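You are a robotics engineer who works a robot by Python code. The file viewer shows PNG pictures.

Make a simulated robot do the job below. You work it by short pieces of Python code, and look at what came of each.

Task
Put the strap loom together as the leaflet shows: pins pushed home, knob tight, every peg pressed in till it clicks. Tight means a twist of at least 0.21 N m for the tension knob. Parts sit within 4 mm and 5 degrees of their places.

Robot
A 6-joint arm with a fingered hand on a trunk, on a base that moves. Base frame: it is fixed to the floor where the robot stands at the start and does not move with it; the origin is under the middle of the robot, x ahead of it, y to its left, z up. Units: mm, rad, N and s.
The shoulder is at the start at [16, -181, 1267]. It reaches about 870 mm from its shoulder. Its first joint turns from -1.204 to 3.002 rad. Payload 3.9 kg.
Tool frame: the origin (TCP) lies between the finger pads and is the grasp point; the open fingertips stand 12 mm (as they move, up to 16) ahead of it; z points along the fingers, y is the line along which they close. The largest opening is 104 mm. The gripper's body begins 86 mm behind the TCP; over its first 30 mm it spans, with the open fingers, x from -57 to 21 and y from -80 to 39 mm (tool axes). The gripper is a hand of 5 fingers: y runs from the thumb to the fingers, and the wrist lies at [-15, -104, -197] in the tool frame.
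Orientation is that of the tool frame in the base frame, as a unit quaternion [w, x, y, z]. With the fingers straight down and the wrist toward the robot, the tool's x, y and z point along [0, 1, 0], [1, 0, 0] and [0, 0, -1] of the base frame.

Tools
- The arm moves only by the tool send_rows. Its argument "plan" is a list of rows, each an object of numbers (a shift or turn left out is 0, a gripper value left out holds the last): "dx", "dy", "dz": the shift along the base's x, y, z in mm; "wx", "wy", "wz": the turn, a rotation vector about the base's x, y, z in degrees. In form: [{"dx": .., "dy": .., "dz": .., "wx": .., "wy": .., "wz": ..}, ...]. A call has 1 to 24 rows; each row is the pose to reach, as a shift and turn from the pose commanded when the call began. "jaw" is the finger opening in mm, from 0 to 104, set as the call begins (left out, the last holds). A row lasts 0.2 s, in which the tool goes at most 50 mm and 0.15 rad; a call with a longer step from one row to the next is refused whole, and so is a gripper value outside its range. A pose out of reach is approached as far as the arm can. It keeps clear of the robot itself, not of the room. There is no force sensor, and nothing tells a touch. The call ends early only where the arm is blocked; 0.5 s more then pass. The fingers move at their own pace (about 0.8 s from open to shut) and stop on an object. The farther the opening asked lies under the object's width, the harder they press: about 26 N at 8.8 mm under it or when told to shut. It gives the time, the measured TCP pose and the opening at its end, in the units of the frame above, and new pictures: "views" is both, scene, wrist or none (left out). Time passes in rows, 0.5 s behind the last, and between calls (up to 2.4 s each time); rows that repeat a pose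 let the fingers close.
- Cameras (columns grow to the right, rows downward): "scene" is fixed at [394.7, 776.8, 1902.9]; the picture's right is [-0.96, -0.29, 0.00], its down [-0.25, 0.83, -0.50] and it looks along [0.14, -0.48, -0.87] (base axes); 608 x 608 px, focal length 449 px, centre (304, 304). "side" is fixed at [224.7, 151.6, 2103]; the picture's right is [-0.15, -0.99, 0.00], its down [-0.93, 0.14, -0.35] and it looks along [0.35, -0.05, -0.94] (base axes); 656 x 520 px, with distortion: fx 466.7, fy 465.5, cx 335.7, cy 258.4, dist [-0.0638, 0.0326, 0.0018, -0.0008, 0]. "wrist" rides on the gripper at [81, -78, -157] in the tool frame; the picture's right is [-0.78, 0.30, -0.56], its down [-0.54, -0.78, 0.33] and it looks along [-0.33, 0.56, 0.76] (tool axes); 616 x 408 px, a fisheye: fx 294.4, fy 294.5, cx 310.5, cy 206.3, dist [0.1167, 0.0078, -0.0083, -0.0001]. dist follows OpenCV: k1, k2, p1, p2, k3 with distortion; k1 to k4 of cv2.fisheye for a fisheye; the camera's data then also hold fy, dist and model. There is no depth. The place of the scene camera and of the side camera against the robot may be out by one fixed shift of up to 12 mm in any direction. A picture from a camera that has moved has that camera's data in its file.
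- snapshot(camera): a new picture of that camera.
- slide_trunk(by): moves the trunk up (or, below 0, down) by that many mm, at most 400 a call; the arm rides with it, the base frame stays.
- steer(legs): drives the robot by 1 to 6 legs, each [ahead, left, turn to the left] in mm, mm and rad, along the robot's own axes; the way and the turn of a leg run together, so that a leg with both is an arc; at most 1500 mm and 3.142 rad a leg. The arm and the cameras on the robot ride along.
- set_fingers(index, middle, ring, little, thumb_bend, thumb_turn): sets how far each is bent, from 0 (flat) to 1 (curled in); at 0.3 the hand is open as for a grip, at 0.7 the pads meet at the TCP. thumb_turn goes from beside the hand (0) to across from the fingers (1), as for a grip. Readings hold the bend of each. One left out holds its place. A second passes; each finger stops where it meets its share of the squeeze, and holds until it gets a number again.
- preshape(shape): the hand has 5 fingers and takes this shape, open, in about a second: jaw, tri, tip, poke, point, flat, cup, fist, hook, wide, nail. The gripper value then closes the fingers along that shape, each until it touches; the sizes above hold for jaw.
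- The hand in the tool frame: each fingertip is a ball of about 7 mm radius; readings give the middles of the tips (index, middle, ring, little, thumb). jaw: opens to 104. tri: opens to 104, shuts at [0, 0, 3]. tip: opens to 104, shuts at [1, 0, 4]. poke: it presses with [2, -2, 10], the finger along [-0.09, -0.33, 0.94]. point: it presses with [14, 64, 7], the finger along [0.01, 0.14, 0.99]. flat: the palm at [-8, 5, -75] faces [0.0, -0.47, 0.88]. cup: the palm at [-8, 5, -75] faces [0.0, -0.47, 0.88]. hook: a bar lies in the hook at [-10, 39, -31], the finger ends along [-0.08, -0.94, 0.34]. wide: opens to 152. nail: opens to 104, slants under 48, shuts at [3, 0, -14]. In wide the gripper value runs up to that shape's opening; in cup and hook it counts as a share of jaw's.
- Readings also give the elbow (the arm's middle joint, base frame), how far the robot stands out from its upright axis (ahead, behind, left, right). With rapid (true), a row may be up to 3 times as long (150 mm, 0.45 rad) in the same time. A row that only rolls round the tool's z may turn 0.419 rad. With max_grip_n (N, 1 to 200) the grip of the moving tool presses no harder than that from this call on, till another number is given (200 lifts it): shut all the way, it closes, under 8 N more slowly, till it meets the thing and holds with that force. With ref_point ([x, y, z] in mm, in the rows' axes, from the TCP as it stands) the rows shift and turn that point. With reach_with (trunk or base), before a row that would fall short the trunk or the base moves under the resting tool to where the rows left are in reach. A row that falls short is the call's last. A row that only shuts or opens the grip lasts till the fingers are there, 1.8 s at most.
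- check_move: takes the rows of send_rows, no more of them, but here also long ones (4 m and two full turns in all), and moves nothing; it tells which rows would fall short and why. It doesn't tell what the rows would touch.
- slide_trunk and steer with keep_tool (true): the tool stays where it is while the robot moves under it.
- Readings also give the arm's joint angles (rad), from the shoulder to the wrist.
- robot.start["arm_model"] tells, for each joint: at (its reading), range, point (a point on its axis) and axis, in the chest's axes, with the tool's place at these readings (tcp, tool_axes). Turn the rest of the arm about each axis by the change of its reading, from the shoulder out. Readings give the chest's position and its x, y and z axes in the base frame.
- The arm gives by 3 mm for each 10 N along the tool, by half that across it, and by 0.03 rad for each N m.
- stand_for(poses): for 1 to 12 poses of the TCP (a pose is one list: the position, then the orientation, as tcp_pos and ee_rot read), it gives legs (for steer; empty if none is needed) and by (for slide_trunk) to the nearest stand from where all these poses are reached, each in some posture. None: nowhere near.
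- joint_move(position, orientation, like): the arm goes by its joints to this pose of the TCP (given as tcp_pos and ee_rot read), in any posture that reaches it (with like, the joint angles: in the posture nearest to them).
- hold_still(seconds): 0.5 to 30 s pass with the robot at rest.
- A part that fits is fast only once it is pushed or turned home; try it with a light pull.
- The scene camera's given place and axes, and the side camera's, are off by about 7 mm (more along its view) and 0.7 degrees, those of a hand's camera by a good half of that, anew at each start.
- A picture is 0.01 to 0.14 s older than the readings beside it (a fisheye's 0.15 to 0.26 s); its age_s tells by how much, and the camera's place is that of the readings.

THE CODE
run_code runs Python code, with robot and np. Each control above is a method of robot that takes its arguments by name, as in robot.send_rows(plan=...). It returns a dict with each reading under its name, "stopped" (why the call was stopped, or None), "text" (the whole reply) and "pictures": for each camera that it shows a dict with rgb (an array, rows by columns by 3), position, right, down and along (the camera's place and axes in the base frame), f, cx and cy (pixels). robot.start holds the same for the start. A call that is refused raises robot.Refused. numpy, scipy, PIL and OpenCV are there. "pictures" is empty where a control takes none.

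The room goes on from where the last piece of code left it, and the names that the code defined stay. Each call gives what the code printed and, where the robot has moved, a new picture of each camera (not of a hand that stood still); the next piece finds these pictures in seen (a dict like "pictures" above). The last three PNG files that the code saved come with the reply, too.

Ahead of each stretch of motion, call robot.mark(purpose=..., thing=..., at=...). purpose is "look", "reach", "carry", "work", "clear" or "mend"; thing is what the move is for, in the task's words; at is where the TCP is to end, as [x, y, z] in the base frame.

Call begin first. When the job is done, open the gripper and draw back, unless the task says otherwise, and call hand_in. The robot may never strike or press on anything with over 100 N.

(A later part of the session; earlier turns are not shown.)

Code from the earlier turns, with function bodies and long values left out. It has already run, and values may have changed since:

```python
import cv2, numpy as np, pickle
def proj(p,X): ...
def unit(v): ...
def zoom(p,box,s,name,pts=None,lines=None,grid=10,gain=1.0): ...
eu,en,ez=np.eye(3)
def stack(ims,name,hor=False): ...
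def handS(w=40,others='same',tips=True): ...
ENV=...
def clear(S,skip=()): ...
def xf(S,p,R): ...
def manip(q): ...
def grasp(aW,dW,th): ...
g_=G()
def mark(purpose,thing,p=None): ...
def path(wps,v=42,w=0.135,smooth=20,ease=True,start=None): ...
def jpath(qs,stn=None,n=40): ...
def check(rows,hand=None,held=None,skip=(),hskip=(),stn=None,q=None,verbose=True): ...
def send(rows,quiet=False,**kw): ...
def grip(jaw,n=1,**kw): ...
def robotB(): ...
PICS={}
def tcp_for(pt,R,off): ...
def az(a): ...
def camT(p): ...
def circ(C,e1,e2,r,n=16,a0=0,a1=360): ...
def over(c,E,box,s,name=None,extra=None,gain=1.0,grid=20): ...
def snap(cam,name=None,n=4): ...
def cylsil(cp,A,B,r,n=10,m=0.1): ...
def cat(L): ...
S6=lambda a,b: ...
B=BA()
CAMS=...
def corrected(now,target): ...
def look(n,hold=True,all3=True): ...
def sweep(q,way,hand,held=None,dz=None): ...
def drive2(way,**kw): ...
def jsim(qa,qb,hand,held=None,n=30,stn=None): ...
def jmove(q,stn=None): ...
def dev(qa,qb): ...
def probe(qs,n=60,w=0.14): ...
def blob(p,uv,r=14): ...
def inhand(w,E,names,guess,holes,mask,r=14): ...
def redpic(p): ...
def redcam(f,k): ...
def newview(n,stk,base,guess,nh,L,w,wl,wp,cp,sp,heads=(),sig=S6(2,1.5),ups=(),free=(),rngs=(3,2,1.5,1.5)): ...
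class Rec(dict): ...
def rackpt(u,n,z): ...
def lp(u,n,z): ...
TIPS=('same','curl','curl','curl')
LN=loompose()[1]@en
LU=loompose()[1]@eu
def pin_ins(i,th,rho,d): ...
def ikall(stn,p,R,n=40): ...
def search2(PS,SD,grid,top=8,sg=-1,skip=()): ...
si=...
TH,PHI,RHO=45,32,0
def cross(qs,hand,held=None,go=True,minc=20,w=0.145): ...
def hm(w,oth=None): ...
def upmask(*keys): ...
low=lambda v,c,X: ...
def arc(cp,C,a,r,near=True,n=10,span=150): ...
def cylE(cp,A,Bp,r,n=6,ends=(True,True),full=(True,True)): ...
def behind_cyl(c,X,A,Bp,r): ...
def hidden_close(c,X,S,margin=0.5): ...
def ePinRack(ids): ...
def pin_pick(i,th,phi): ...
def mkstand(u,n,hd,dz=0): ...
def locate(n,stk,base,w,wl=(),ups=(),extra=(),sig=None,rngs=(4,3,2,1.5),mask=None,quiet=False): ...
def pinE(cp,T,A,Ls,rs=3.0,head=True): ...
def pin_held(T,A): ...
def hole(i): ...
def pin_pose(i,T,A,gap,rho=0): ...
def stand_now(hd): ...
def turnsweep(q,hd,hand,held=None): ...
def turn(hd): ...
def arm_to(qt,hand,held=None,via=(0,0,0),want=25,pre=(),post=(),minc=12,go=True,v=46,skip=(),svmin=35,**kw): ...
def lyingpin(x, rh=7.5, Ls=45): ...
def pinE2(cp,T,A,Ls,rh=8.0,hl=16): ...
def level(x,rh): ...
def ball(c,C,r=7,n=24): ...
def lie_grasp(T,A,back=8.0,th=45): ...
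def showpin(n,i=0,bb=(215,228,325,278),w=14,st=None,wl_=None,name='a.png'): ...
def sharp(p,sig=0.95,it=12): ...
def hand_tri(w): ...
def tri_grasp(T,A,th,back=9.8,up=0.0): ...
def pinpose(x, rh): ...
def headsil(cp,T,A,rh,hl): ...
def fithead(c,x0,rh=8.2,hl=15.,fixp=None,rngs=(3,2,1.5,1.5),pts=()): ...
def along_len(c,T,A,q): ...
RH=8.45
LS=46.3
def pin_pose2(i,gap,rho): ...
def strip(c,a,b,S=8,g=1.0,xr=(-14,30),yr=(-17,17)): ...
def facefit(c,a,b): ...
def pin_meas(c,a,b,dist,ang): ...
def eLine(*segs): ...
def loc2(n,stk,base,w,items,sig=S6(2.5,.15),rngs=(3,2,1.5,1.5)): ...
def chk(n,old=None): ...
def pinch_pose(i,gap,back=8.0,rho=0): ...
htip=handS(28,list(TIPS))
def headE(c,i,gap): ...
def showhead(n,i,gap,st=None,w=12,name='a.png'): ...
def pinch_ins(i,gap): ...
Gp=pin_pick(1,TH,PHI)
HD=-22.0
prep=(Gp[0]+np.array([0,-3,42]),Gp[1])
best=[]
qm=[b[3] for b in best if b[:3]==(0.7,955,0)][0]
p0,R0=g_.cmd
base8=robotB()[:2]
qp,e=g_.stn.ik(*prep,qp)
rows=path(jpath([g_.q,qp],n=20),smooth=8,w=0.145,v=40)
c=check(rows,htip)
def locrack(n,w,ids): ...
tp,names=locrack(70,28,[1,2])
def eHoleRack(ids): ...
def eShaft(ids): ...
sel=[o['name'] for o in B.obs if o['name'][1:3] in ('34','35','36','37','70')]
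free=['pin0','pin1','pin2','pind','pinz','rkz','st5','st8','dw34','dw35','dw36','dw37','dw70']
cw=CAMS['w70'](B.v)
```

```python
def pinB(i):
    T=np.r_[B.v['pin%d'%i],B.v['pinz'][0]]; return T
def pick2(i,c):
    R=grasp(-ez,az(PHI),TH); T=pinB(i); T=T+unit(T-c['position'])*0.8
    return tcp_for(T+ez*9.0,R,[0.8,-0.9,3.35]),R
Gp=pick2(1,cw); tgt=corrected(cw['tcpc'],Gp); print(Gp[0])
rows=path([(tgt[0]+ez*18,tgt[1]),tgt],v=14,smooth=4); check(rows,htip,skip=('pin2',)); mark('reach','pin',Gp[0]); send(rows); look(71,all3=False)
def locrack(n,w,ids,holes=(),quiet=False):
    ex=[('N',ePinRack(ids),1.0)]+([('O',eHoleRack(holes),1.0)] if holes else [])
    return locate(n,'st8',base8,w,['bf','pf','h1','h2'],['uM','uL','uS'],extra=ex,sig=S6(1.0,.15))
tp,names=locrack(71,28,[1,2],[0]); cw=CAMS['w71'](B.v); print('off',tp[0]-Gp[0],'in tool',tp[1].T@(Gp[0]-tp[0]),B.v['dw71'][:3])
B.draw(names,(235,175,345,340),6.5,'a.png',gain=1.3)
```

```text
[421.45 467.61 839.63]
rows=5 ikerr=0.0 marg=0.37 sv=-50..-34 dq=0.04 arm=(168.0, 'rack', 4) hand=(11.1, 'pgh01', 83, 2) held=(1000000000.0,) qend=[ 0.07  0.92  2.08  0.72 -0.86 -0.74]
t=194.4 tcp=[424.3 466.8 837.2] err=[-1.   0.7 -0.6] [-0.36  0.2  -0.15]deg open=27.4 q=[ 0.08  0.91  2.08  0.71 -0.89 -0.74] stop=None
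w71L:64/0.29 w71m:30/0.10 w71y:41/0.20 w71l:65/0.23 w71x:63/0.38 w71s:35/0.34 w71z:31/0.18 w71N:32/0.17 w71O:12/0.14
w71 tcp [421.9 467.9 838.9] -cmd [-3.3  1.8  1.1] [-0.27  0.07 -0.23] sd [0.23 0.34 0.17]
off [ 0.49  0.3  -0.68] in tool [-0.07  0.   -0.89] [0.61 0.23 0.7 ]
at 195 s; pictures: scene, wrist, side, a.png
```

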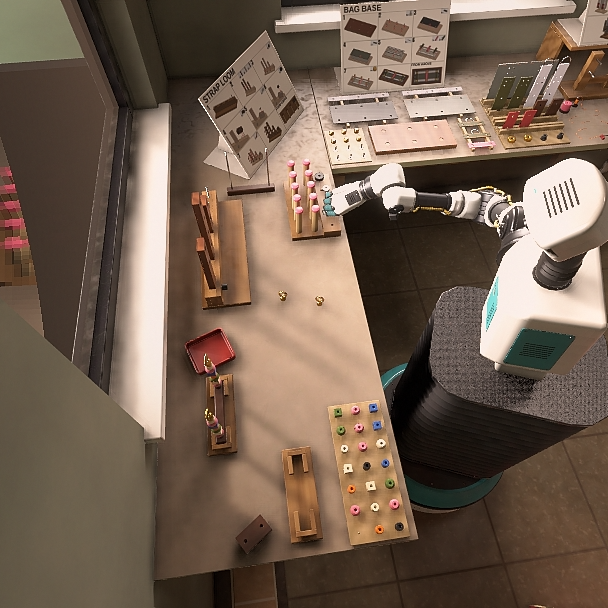

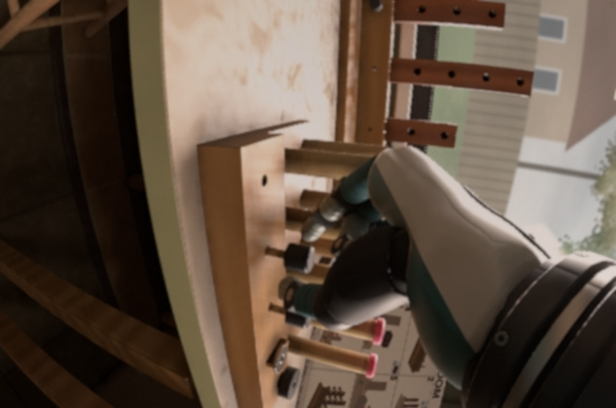

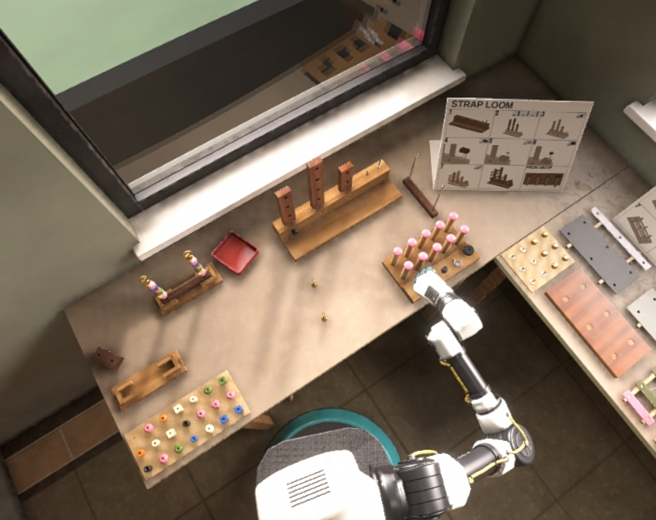

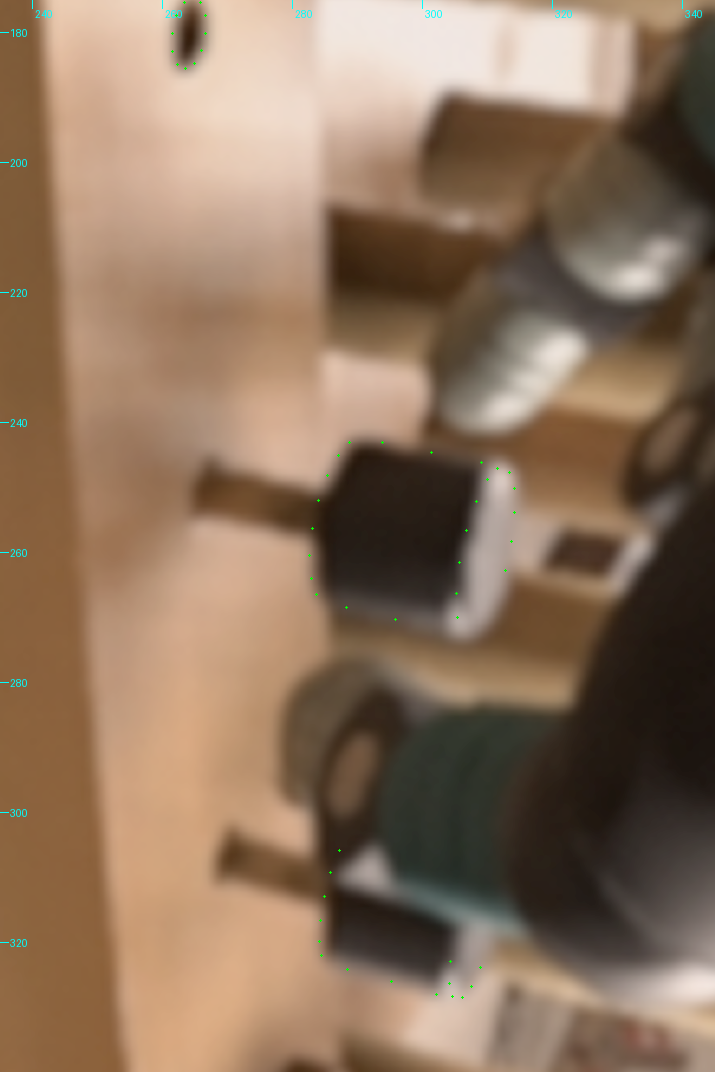

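```python
grip(0,max_grip_n=16); look(72,all3=False); snap('wrist','w72',n=10)
tp,names=locrack(72,12,[2],[0]); cw=c72=CAMS['w72'](B.v); print(g_.r['opening'],np.array(g_.r['fingertips'])[[0,4]].tolist())
T=pinB(1); T=T+unit(T-cw['position'])*0.8; pinT=tp[1].T@(T-tp[0]); pinA=tp[1].T@-ez; print(pinT,pinA)
def inh(c): P=c['tcpc']; return {'p':pinE2(c['position'],P[0]+P[1]@pinT,P[1]@pinA,LS,RH,15.2)}
ENV.pop('pin2'); held=pin_held(pinT,pinA); hand=handS(12,list(TIPS))
p0,R0=g_.cmd; mark('carry','pin',pinch_ins(1,52)[0]); rows=[(p0+ez*d,R0) for d in (6,16,27,37,43)]; check(rows,hand); send(rows); look(73,all3=False); snap('wrist','w73',n=10)
c73=camT(PICS['w73']); bb=(215,228,325,278)
stack([over(c72,inh(c72),bb,11,None,gain=1.3,grid=10),over(c73,inh(c73),bb,11,None,gain=1.3,grid=10),zoom(c73,bb,11,None,gain=1.3)],'a.png')
```

```text
t=196.2 tcp=[423.8 468.3 837.3] err=[-1.5  2.2 -0.5] [-0.36  0.2  -0.15]deg open=10.7 q=[ 0.08  0.91  2.08  0.71 -0.89 -0.74] stop=None
w72L:62/0.28 w72m:30/0.10 w72y:42/0.17 w72l:65/0.21 w72x:61/0.36 w72s:34/0.38 w72z:32/0.21 w72N:18/0.37 w72O:12/0.14
w72 tcp [421.9 467.9 838.9] -cmd [-3.4  1.8  1.1] [-0.27  0.08 -0.23] sd [0.25 0.34 0.19]
10.5 [[0.6, 10.1, 3.6], [-0.1, -14.2, 1.7]]
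[ 6.9  -0.81  8.83] [0.7  0.   0.71]
rows=5 ikerr=0.0 marg=0.38 sv=-48..-33 dq=0.04 arm=(172.3, 'rack', 0) hand=(11.1, 'pgh01', 83, 0) held=(1000000000.0,) qend=[ 0.08  1.07  2.13  0.77 -0.87 -0.62]
t=198.3 tcp=[422.5 466.5 882.2] err=[-2.8  0.4  1.4] [-0.36  0.2  -0.15]deg open=10.5 q=[ 0.09  1.06  2.15  0.77 -0.9  -0.62] stop=None
at 199 s; pictures: scene, wrist, side, a.png
```

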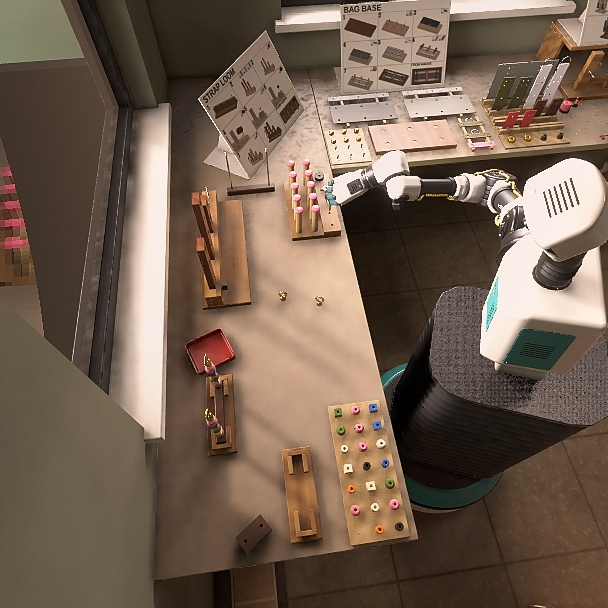

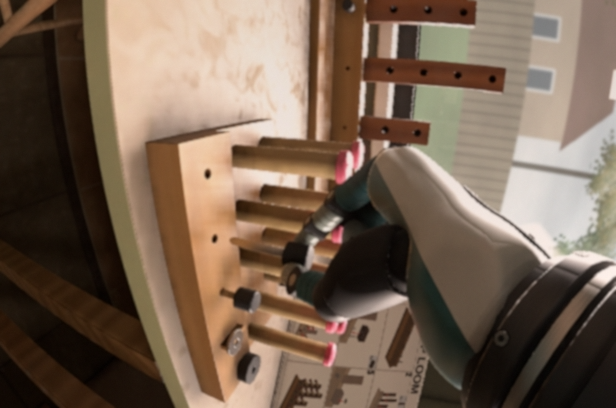

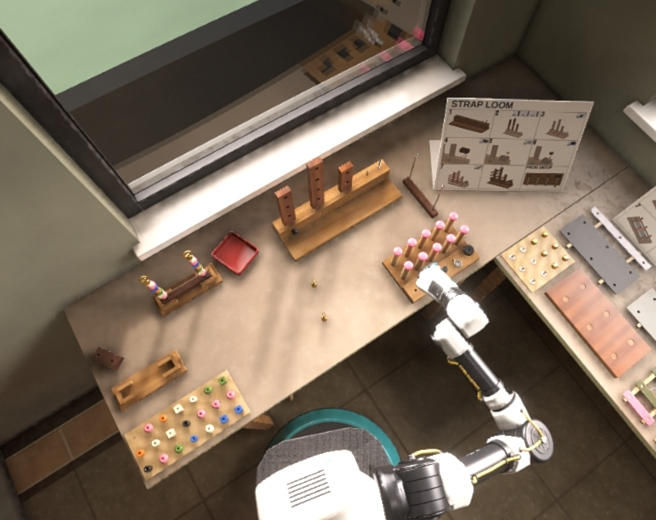

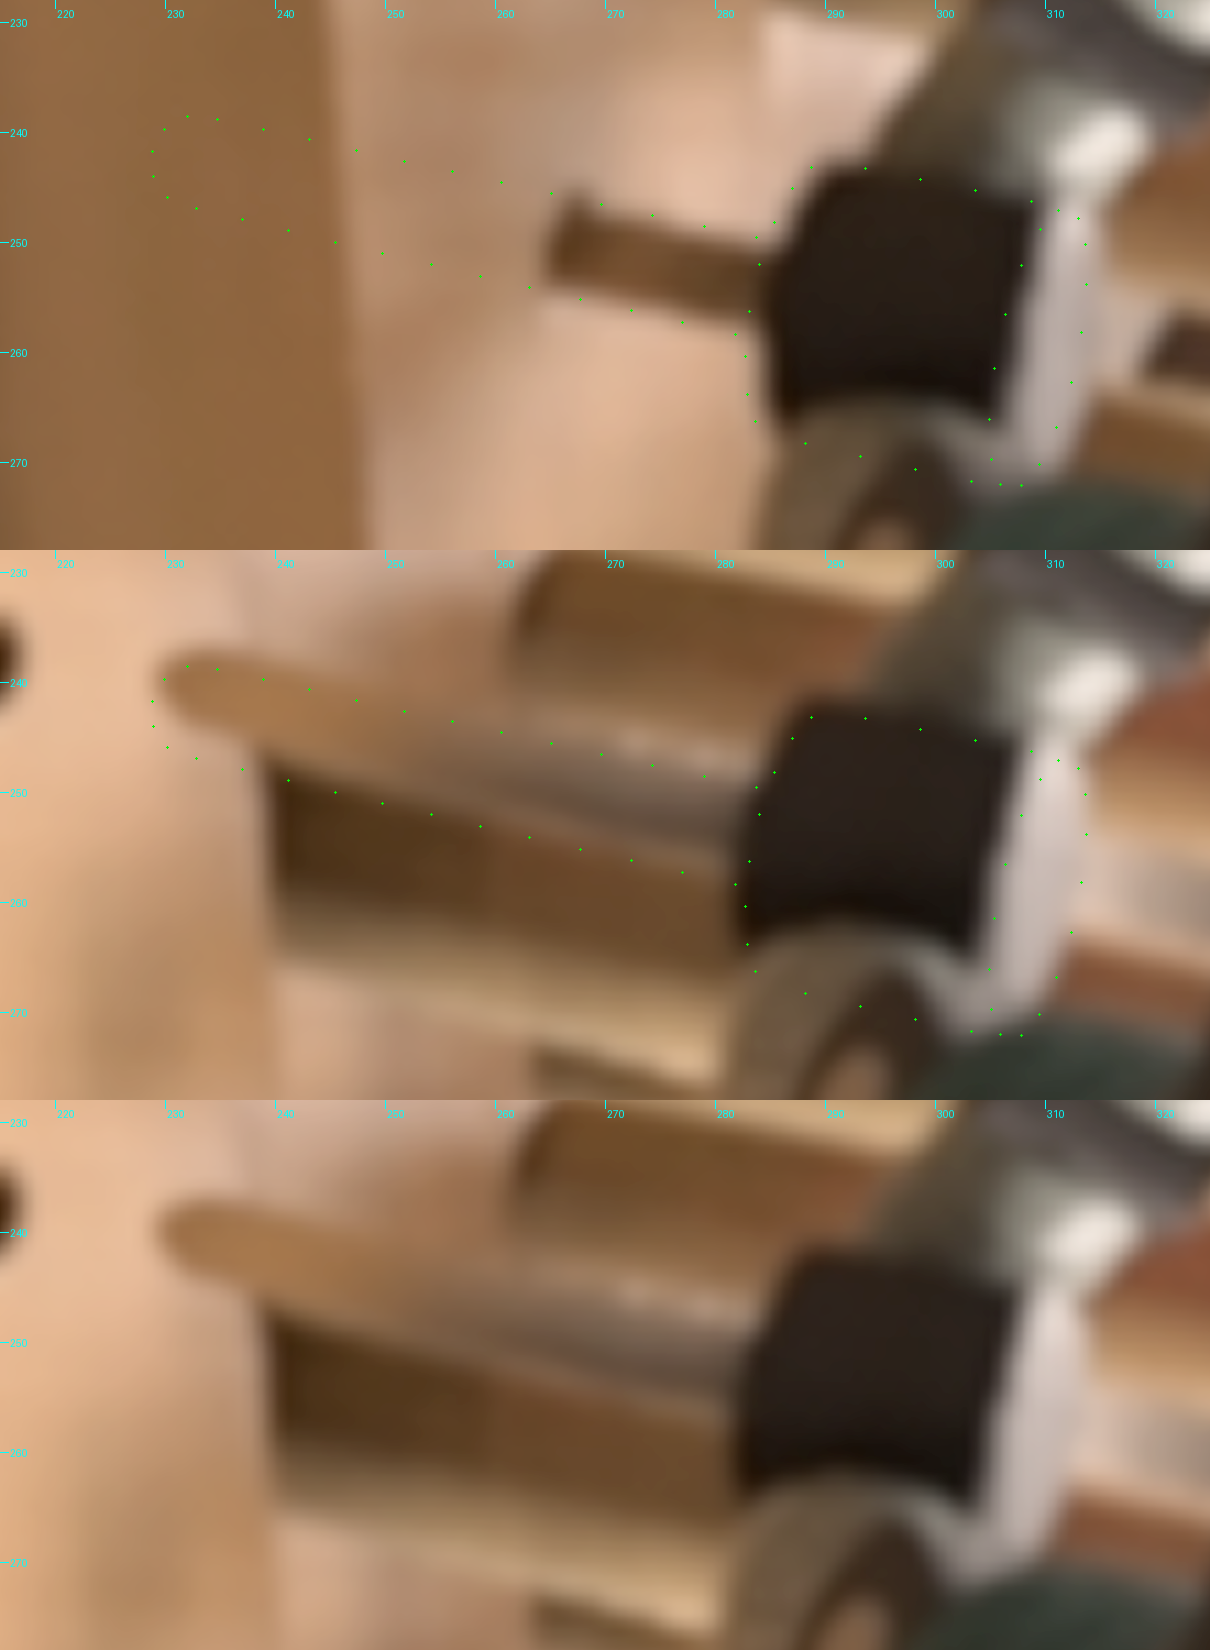

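```python
c=c73; T0=pinT.copy(); pinT=pinT+pinA*0.7+np.array([0,0.9,0]); tipT=T0+pinA*(LS+0.7)+np.array([0,2.6,0])+np.array([-0.71,0,0.70])*0.5; pinA=unit(tipT-pinT); print(pinT,pinA,proj(c,np.array([pinT,pinT+pinA*LS])))
pinD=np.array([-0.71,0,0.70]); held=pin_held(pinT,pinA)
hov=pin_pose2(1,7,0); offs=np.array([-3.0,1.0,1.0]); hovc=(hov[0]-offs,hov[1]); far=(hovc[0]-LN*22+ez*30,hov[1])
qt,e=g_.stn.ik(*far,si); print(qt,e,manip(qt))
for via in ((-60,-10,70),(-20,20,110)):
    rows=arm_to(qt,hand,held,via=via,post=[hovc],go=False,want=28,svmin=30,skip=()); print(np.array([r[0] for r in rows[::3]]).round().tolist())
```

```text
[7.39 0.09 9.33] [0.69 0.04 0.72] [[287.51 253.78]
 [230.48 239.09]]
[ 0.75 -0.24  1.31 -0.64 -1.04  1.53] 0.000490660139247814 -83.52527856010678
rows=19 ikerr=0.0 marg=0.16 sv=-94..-30 dq=0.22 arm=(39.2, 'ring2', 18) hand=(17.2, 'plate', 90, 18) held=(6.5, 'beam', 18) qend=[ 0.78 -0.23  1.14 -0.69 -0.93  1.64]
[[399.0, 465.0, 888.0], [341.0, 481.0, 924.0], [333.0, 517.0, 944.0], [334.0, 568.0, 948.0], [326.0, 632.0, 932.0], [299.0, 701.0, 891.0], [279.0, 753.0, 823.0]]
rows=21 ikerr=0.0 marg=0.16 sv=-93..-35 dq=0.14 arm=(39.2, 'ring2', 20) hand=(17.2, 'plate', 90, 20) held=(6.5, 'beam', 20) qend=[ 0.78 -0.23  1.14 -0.69 -0.93  1.64]
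[[432.0, 469.0, 891.0], [458.0, 484.0, 936.0], [473.0, 506.0, 969.0], [476.0, 538.0, 990.0], [461.0, 587.0, 995.0], [397.0, 667.0, 957.0], [303.0, 724.0, 876.0]]
at 199 s; pictures: none, as the robot has not moved
```

```python
rows=arm_to(qt,hand,held,via=(-60,-10,70),post=[hovc],go=False,want=28,svmin=30); c=check(rows[:-2],hand,held)
print([ (round(clear(xf(held,*r))[0]),round(clear(xf(hand,*r))[0])) for r in rows])
if min(c['held'][0],c['hand'][0])>=14:
    send(rows); look(74); snap('wrist','w74',n=10)
    wl=['bf','bl','pf','pl','h1','h2']
    def showpin(n,i,bb=(215,228,325,278),w=12,name='a.png',ref='w48'):
        tp,names=locate(n,'st8',base8,w,wl,['uM','uL','uS'],sig=S6(2.5,.2)); c=CAMS['w%d'%n](B.v); P=c['tcpc']
        T=P[0]+P[1]@pinT; A=P[1]@pinA; print('A',A.round(3),'tip rel hole',T+A*LS-hole(i),'open',g_.r['opening'],np.array(g_.r['fingertips'])[[0,4]].tolist(),'hole px',proj(c,hole(i)))
        stack([zoom(PICS[ref],bb,11,None,gain=1.6),zoom(c,bb,11,None,gain=1.6),over(c,{'p':pinE2(c['position'],T,A,LS,RH,15.2),'h':circ(hole(i),LU,ez,3.37,12)},bb,11,None,gain=1.6,grid=10)],name); return c
    cw=showpin(74,1)
```

```text
rows=19 ikerr=0.0 marg=0.16 sv=-94..-30 dq=0.22 arm=(39.2, 'ring2', 18) hand=(17.2, 'plate', 90, 18) held=(6.5, 'beam', 18) qend=[ 0.78 -0.23  1.14 -0.69 -0.93  1.64]
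rows=17 ikerr=0.0 marg=0.17 sv=-94..-30 dq=0.21 arm=(57.4, 'table', 16) hand=(21.6, 'pgh00', 40, 0) held=(17.8, 'rack', 0) qend=[ 0.73 -0.21  1.43 -0.52 -1.06  1.35]
[(18, 22), (32, 28), (34, 32), (36, 36), (36, 40), (38, 41), (40, 40), (43, 41), (46, 45), (43, 44), (43, 44), (50, 40), (63, 29), (82, 29), (98, 34), (73, 40), (46, 59), (20, 36), (6, 17)]
t=203.0 tcp=[278.4 755.1 825.1] err=[-1.   1.9  1.7] [-0.14  0.01  0.04]deg open=10.6 q=[ 0.79 -0.24  1.15 -0.69 -0.95  1.63] stop=None
w74L:87/0.17 w74m:20/0.36 w74y:15/0.25 w74l:38/0.39 w74x:32/0.19 w74s:28/0.18 w74z:30/0.22
w74 tcp [276.5 755.3 826.5] -cmd [-3.   2.1  3.1] [-0.33  0.03  0.06] sd [0.07 0.09 0.12]
A [-0.01  1.   -0.01] tip rel hole [ 0.01 -5.9   1.77] open 10.6 [[0.6, 10.1, 3.6], [1.9, -13.9, 1.8]] hole px [[224.92 238.54]]
at 204 s; pictures: scene, wrist, side, a.png
```

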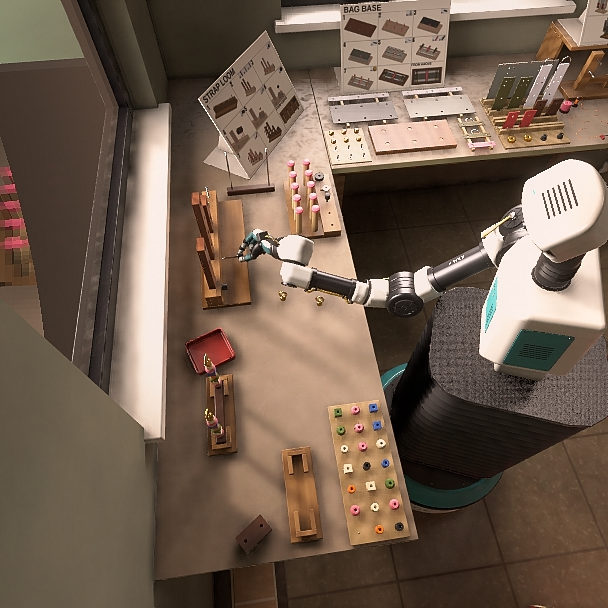

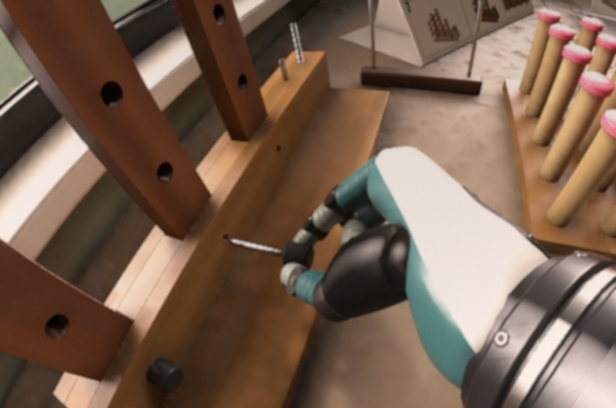

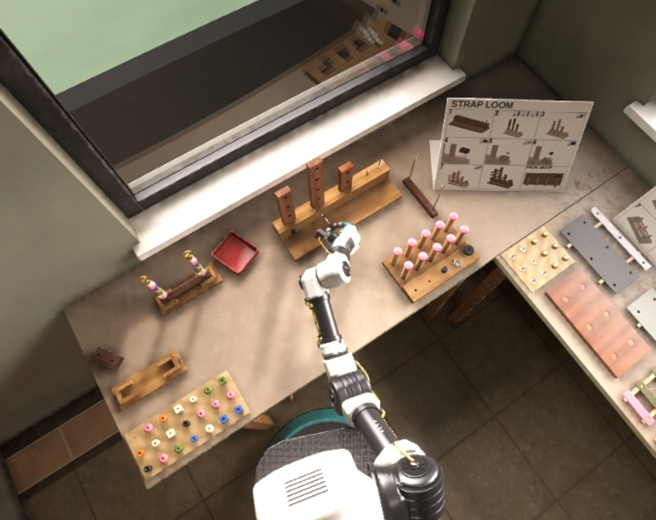

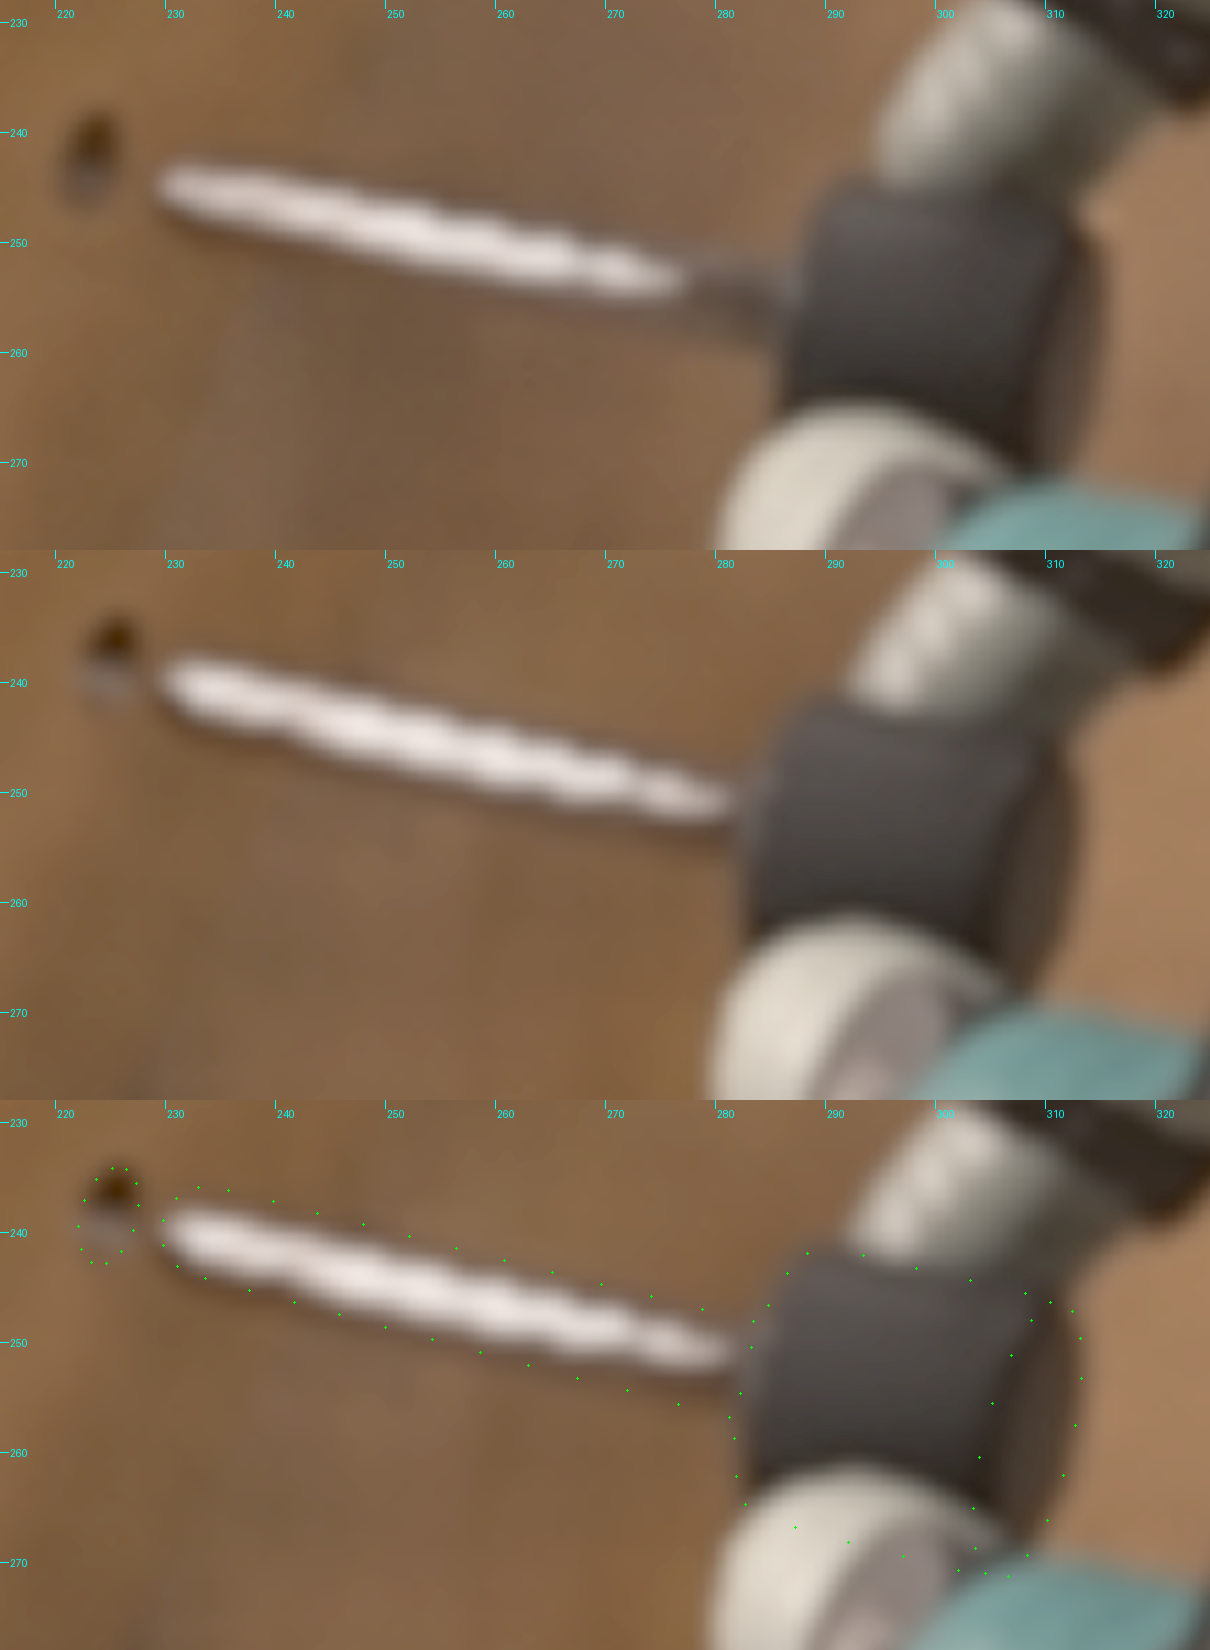

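```python
tipT=pinT+pinA*LS+np.array([0,-0.65,0])+pinD*0.5; pinA=unit(tipT-pinT)
p0,R0=g_.cmd; c_=np.array([0.65,0,-1.3]); mark('work','pin',p0+LN*52)
send([(p0+c_+LN*2.2,R0),(p0+c_+LN*4.2,R0)]); look(75,all3=False); snap('wrist','w75',n=10); cw=showpin(75,1,ref='w74')
```

```text
t=204.3 tcp=[278.9 758.8 823.9] err=[-1.1  1.4  1.8] [-0.14  0.01  0.04]deg open=10.6 q=[ 0.8  -0.24  1.12 -0.69 -0.93  1.64] stop=None
w75L:91/0.20 w75m:18/0.52 w75y:16/0.22 w75l:37/0.44 w75x:32/0.20 w75s:26/0.20 w75z:27/0.27
w75 tcp [277.5 759.2 824.6] -cmd [-2.6  1.8  2.4] [-0.36  0.05  0.08] sd [0.07 0.09 0.11]
A [-0.03  1.   -0.02] tip rel hole [ 0.38 -2.02 -0.73] open 10.6 [[0.6, 10.1, 3.6], [1.9, -13.9, 1.8]] hole px [[227.48 239.45]]
at 205 s; pictures: scene, wrist, side, a.png
```

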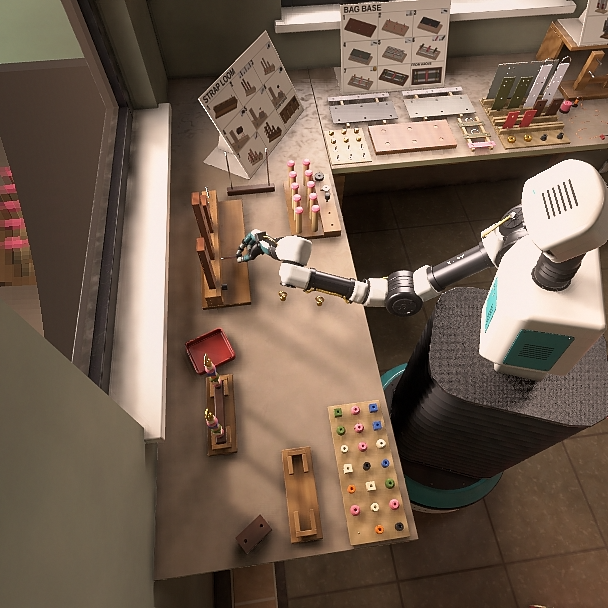

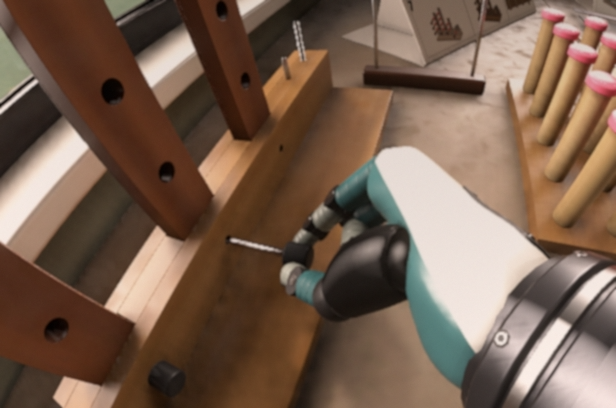

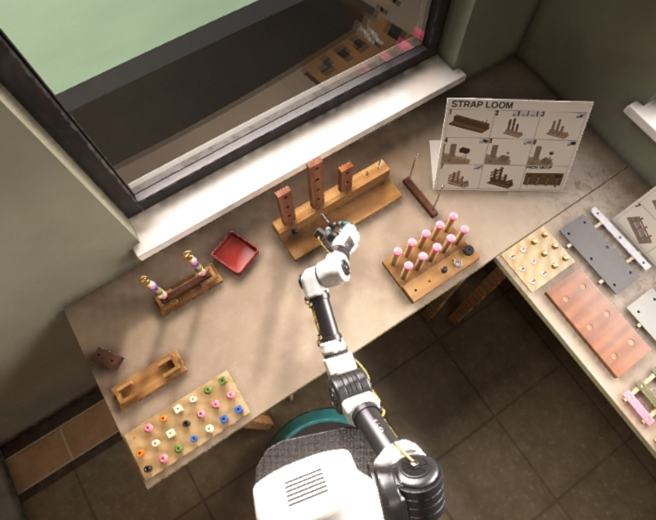

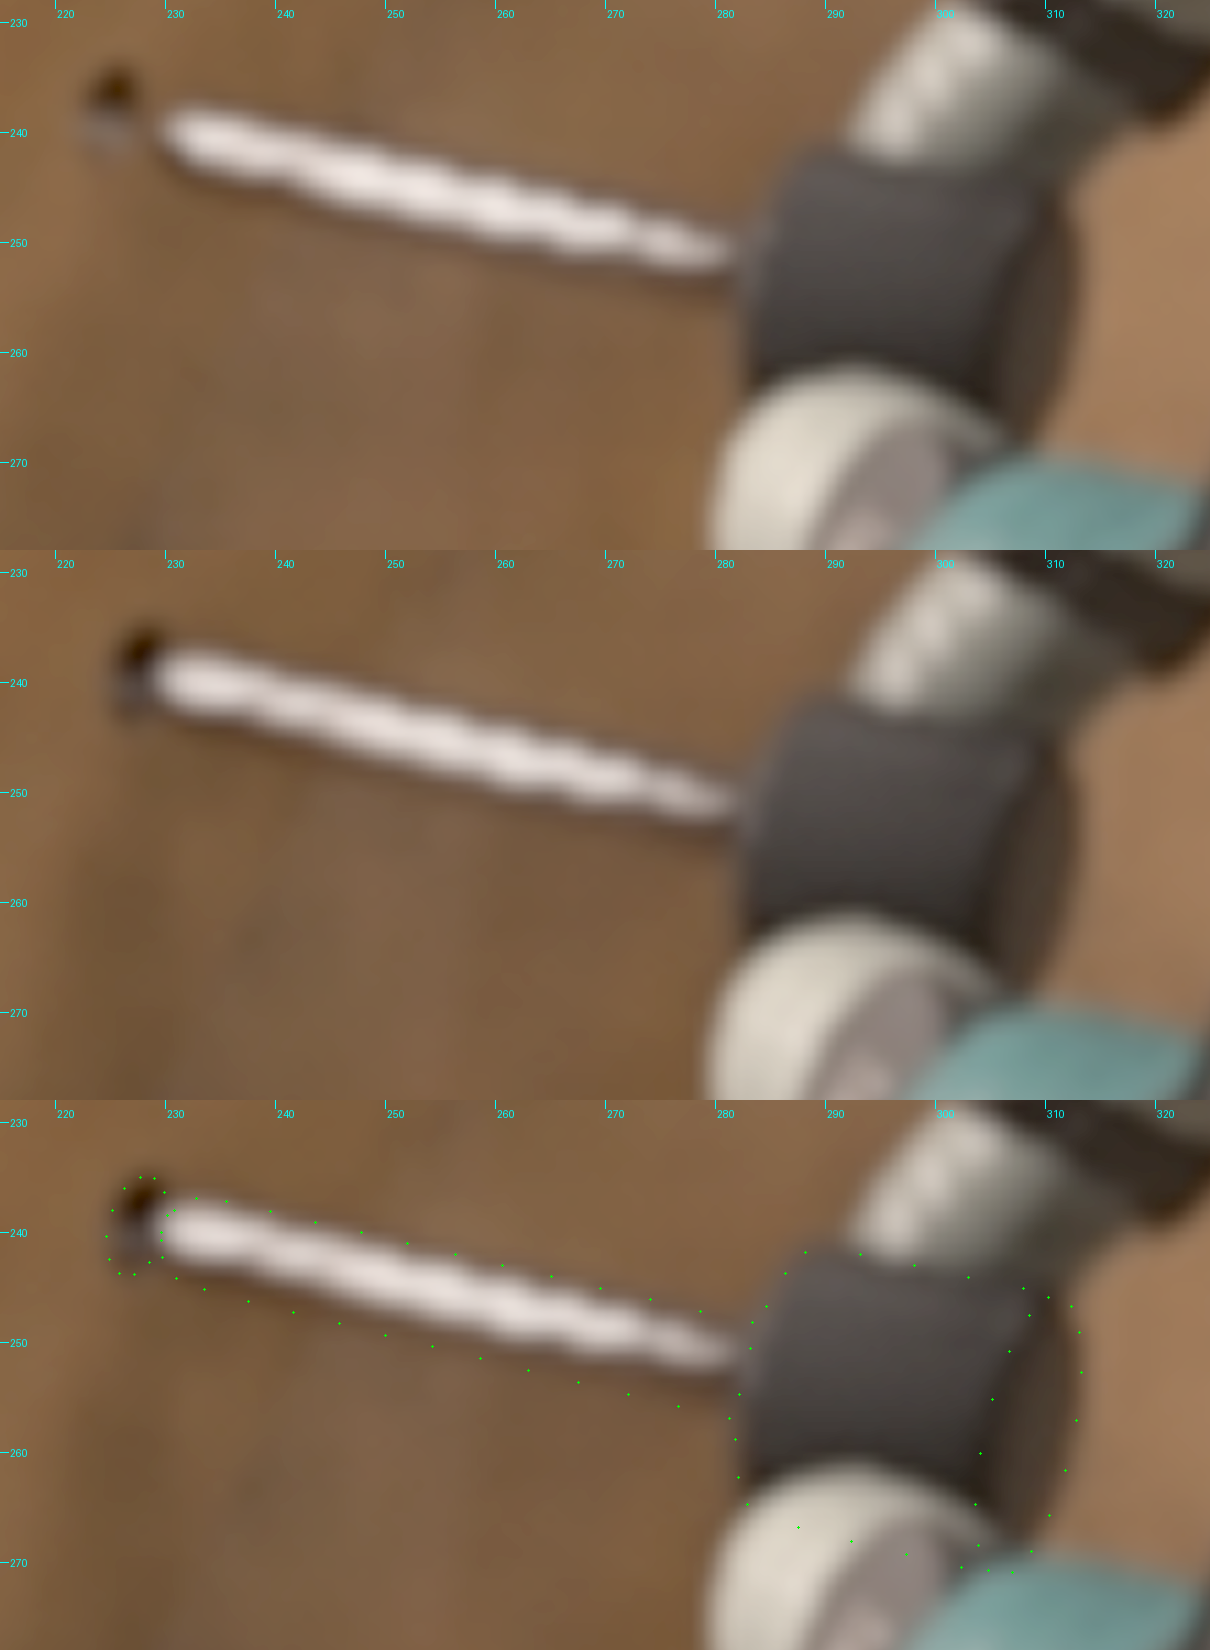

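```python
p0,R0=g_.cmd; c_=np.array([-0.25,0,0.5])
send([(p0+c_+LN*2.3,R0),(p0+c_+LN*5.0,R0)]); look(76,all3=False); snap('wrist','w76',n=10); cw=showpin(76,1,ref='w75')
```

```text
t=205.7 tcp=[279.3 764.8 824.5] err=[-0.4  2.4  1.9] [-0.14  0.01  0.04]deg open=10.6 q=[ 0.82 -0.23  1.09 -0.7  -0.93  1.65] stop=None
w76L:83/0.18 w76m:19/0.41 w76y:16/0.17 w76l:36/0.42 w76x:31/0.19 w76s:27/0.19 w76z:28/0.28
w76 tcp [277.9 764.6 825.5] -cmd [-1.9  2.2  2.8] [-0.36  0.03  0.07] sd [0.07 0.09 0.11]
A [-0.03  1.   -0.02] tip rel hole [0.8  3.36 0.17] open 10.6 [[0.6, 10.1, 3.6], [1.9, -13.9, 1.8]] hole px [[233.67 242.28]]
at 206 s; pictures: scene, wrist, side, a.png
```

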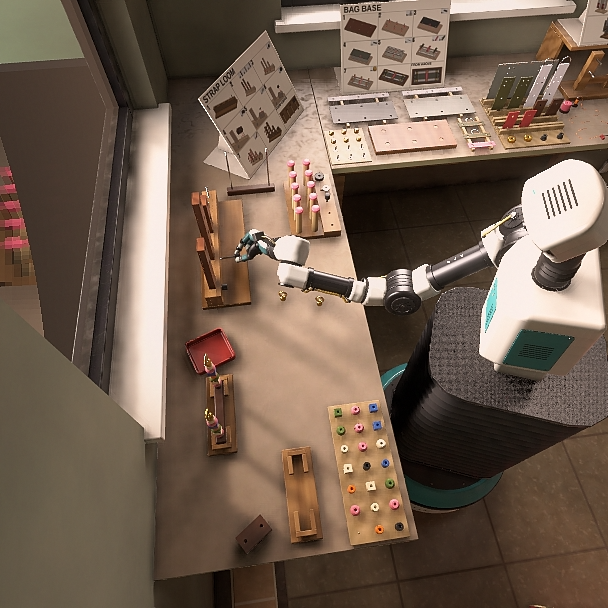

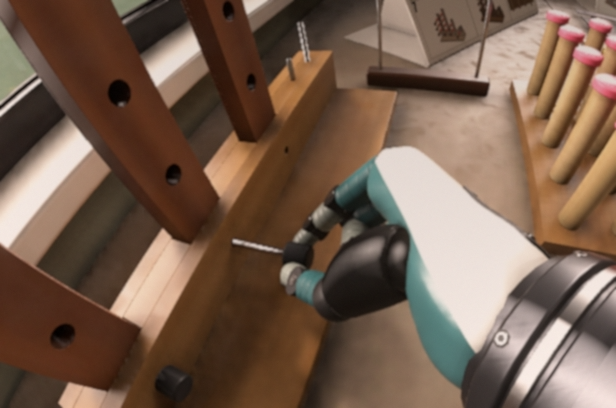

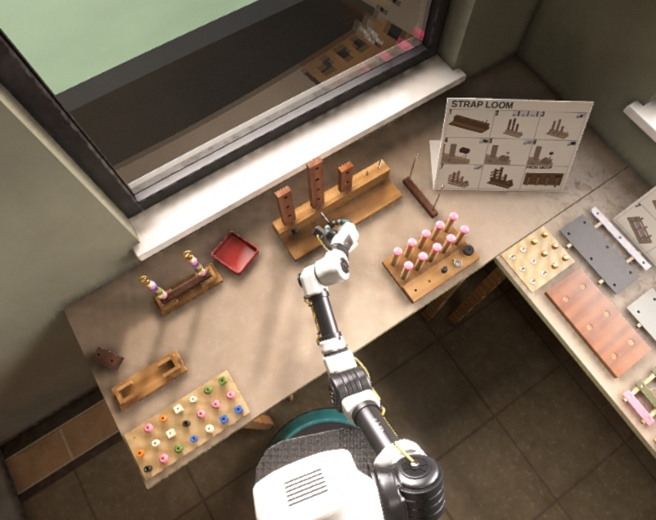

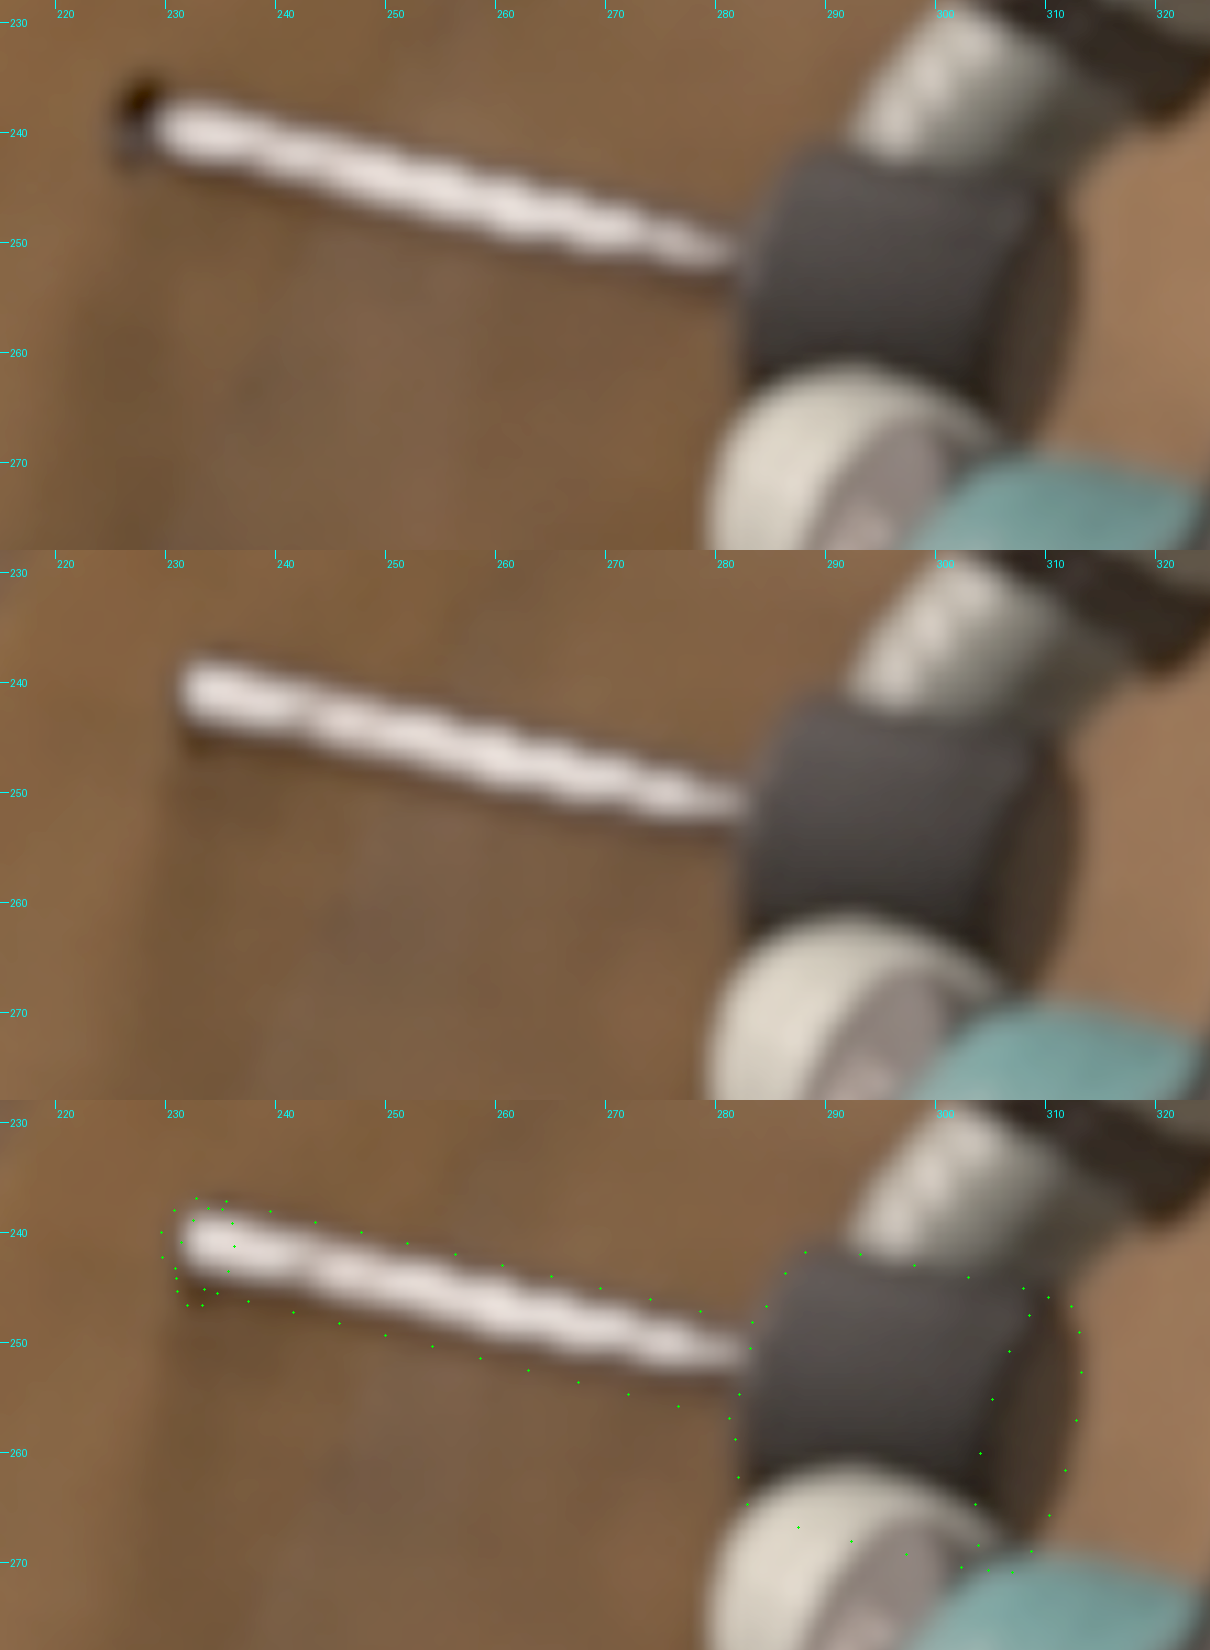

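```python
p0,R0=g_.cmd; c_=np.array([-1.3,0,-0.8]); e0=g_.p-p0
send([(p0+c_*min(1,d/10)+LN*d,R0) for d in (3,7,10,13,18)])
lag=(g_.p-g_.cmd[0]-e0)@LN; print('lag',lag,g_.r['opening'])
w=snap('wrist'); 
if lag>-2.5 and g_.r['opening']>8.5:
    send([(p0+c_+LN*d,R0) for d in (25,33,39,43,46)])
look(77,all3=False)
def showhead(n,i,gap,w=12,name='a.png'):
    tp,names=locate(n,'st8',base8,w,wl,['uM','uL','uS'],sig=S6(2.5,.2)); c=CAMS['w%d'%n](B.v); print(g_.r['opening'],np.array(g_.r['fingertips'])[[0,4]].tolist())
    u=proj(c,hole(i))[0]; bb=(u[0]-25,u[1]-22,u[0]+45,u[1]+22)
    stack([zoom(c,bb,12,None,gain=1.6),over(c,headE(c,i,gap),bb,12,None,gain=1.6,grid=10)],name); return c
cw=showhead(77,1,0)
```

```text
t=207.7 tcp=[276.5 782.2 822.2] err=[-1.8  1.8  0.4] [-0.14  0.01  0.04]deg open=10.6 q=[ 0.87 -0.24  0.97 -0.73 -0.89  1.72] stop=None
lag -0.5085774198664224 10.6
t=209.0 tcp=[277.1 806.4 821.2] err=[-0.9 -2.  -0.6] [-0.41 -0.   -0.11]deg open=10.5 q=[ 0.98 -0.23  0.77 -0.78 -0.83  1.82] stop=None
w77L:79/0.18 w77m:11/0.49 w77y:17/0.25 w77l:34/0.29 w77x:32/0.15 w77s:25/0.19 w77z:21/0.18
w77 tcp [275.7 807.  822.8] -cmd [-2.3 -1.5  1. ] [-0.64  0.09 -0.16] sd [0.08 0.07 0.08]
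10.5 [[0.6, 10.1, 3.6], [2.5, -14.2, 2.7]]
at 210 s; pictures: scene, wrist, side, a.png
```

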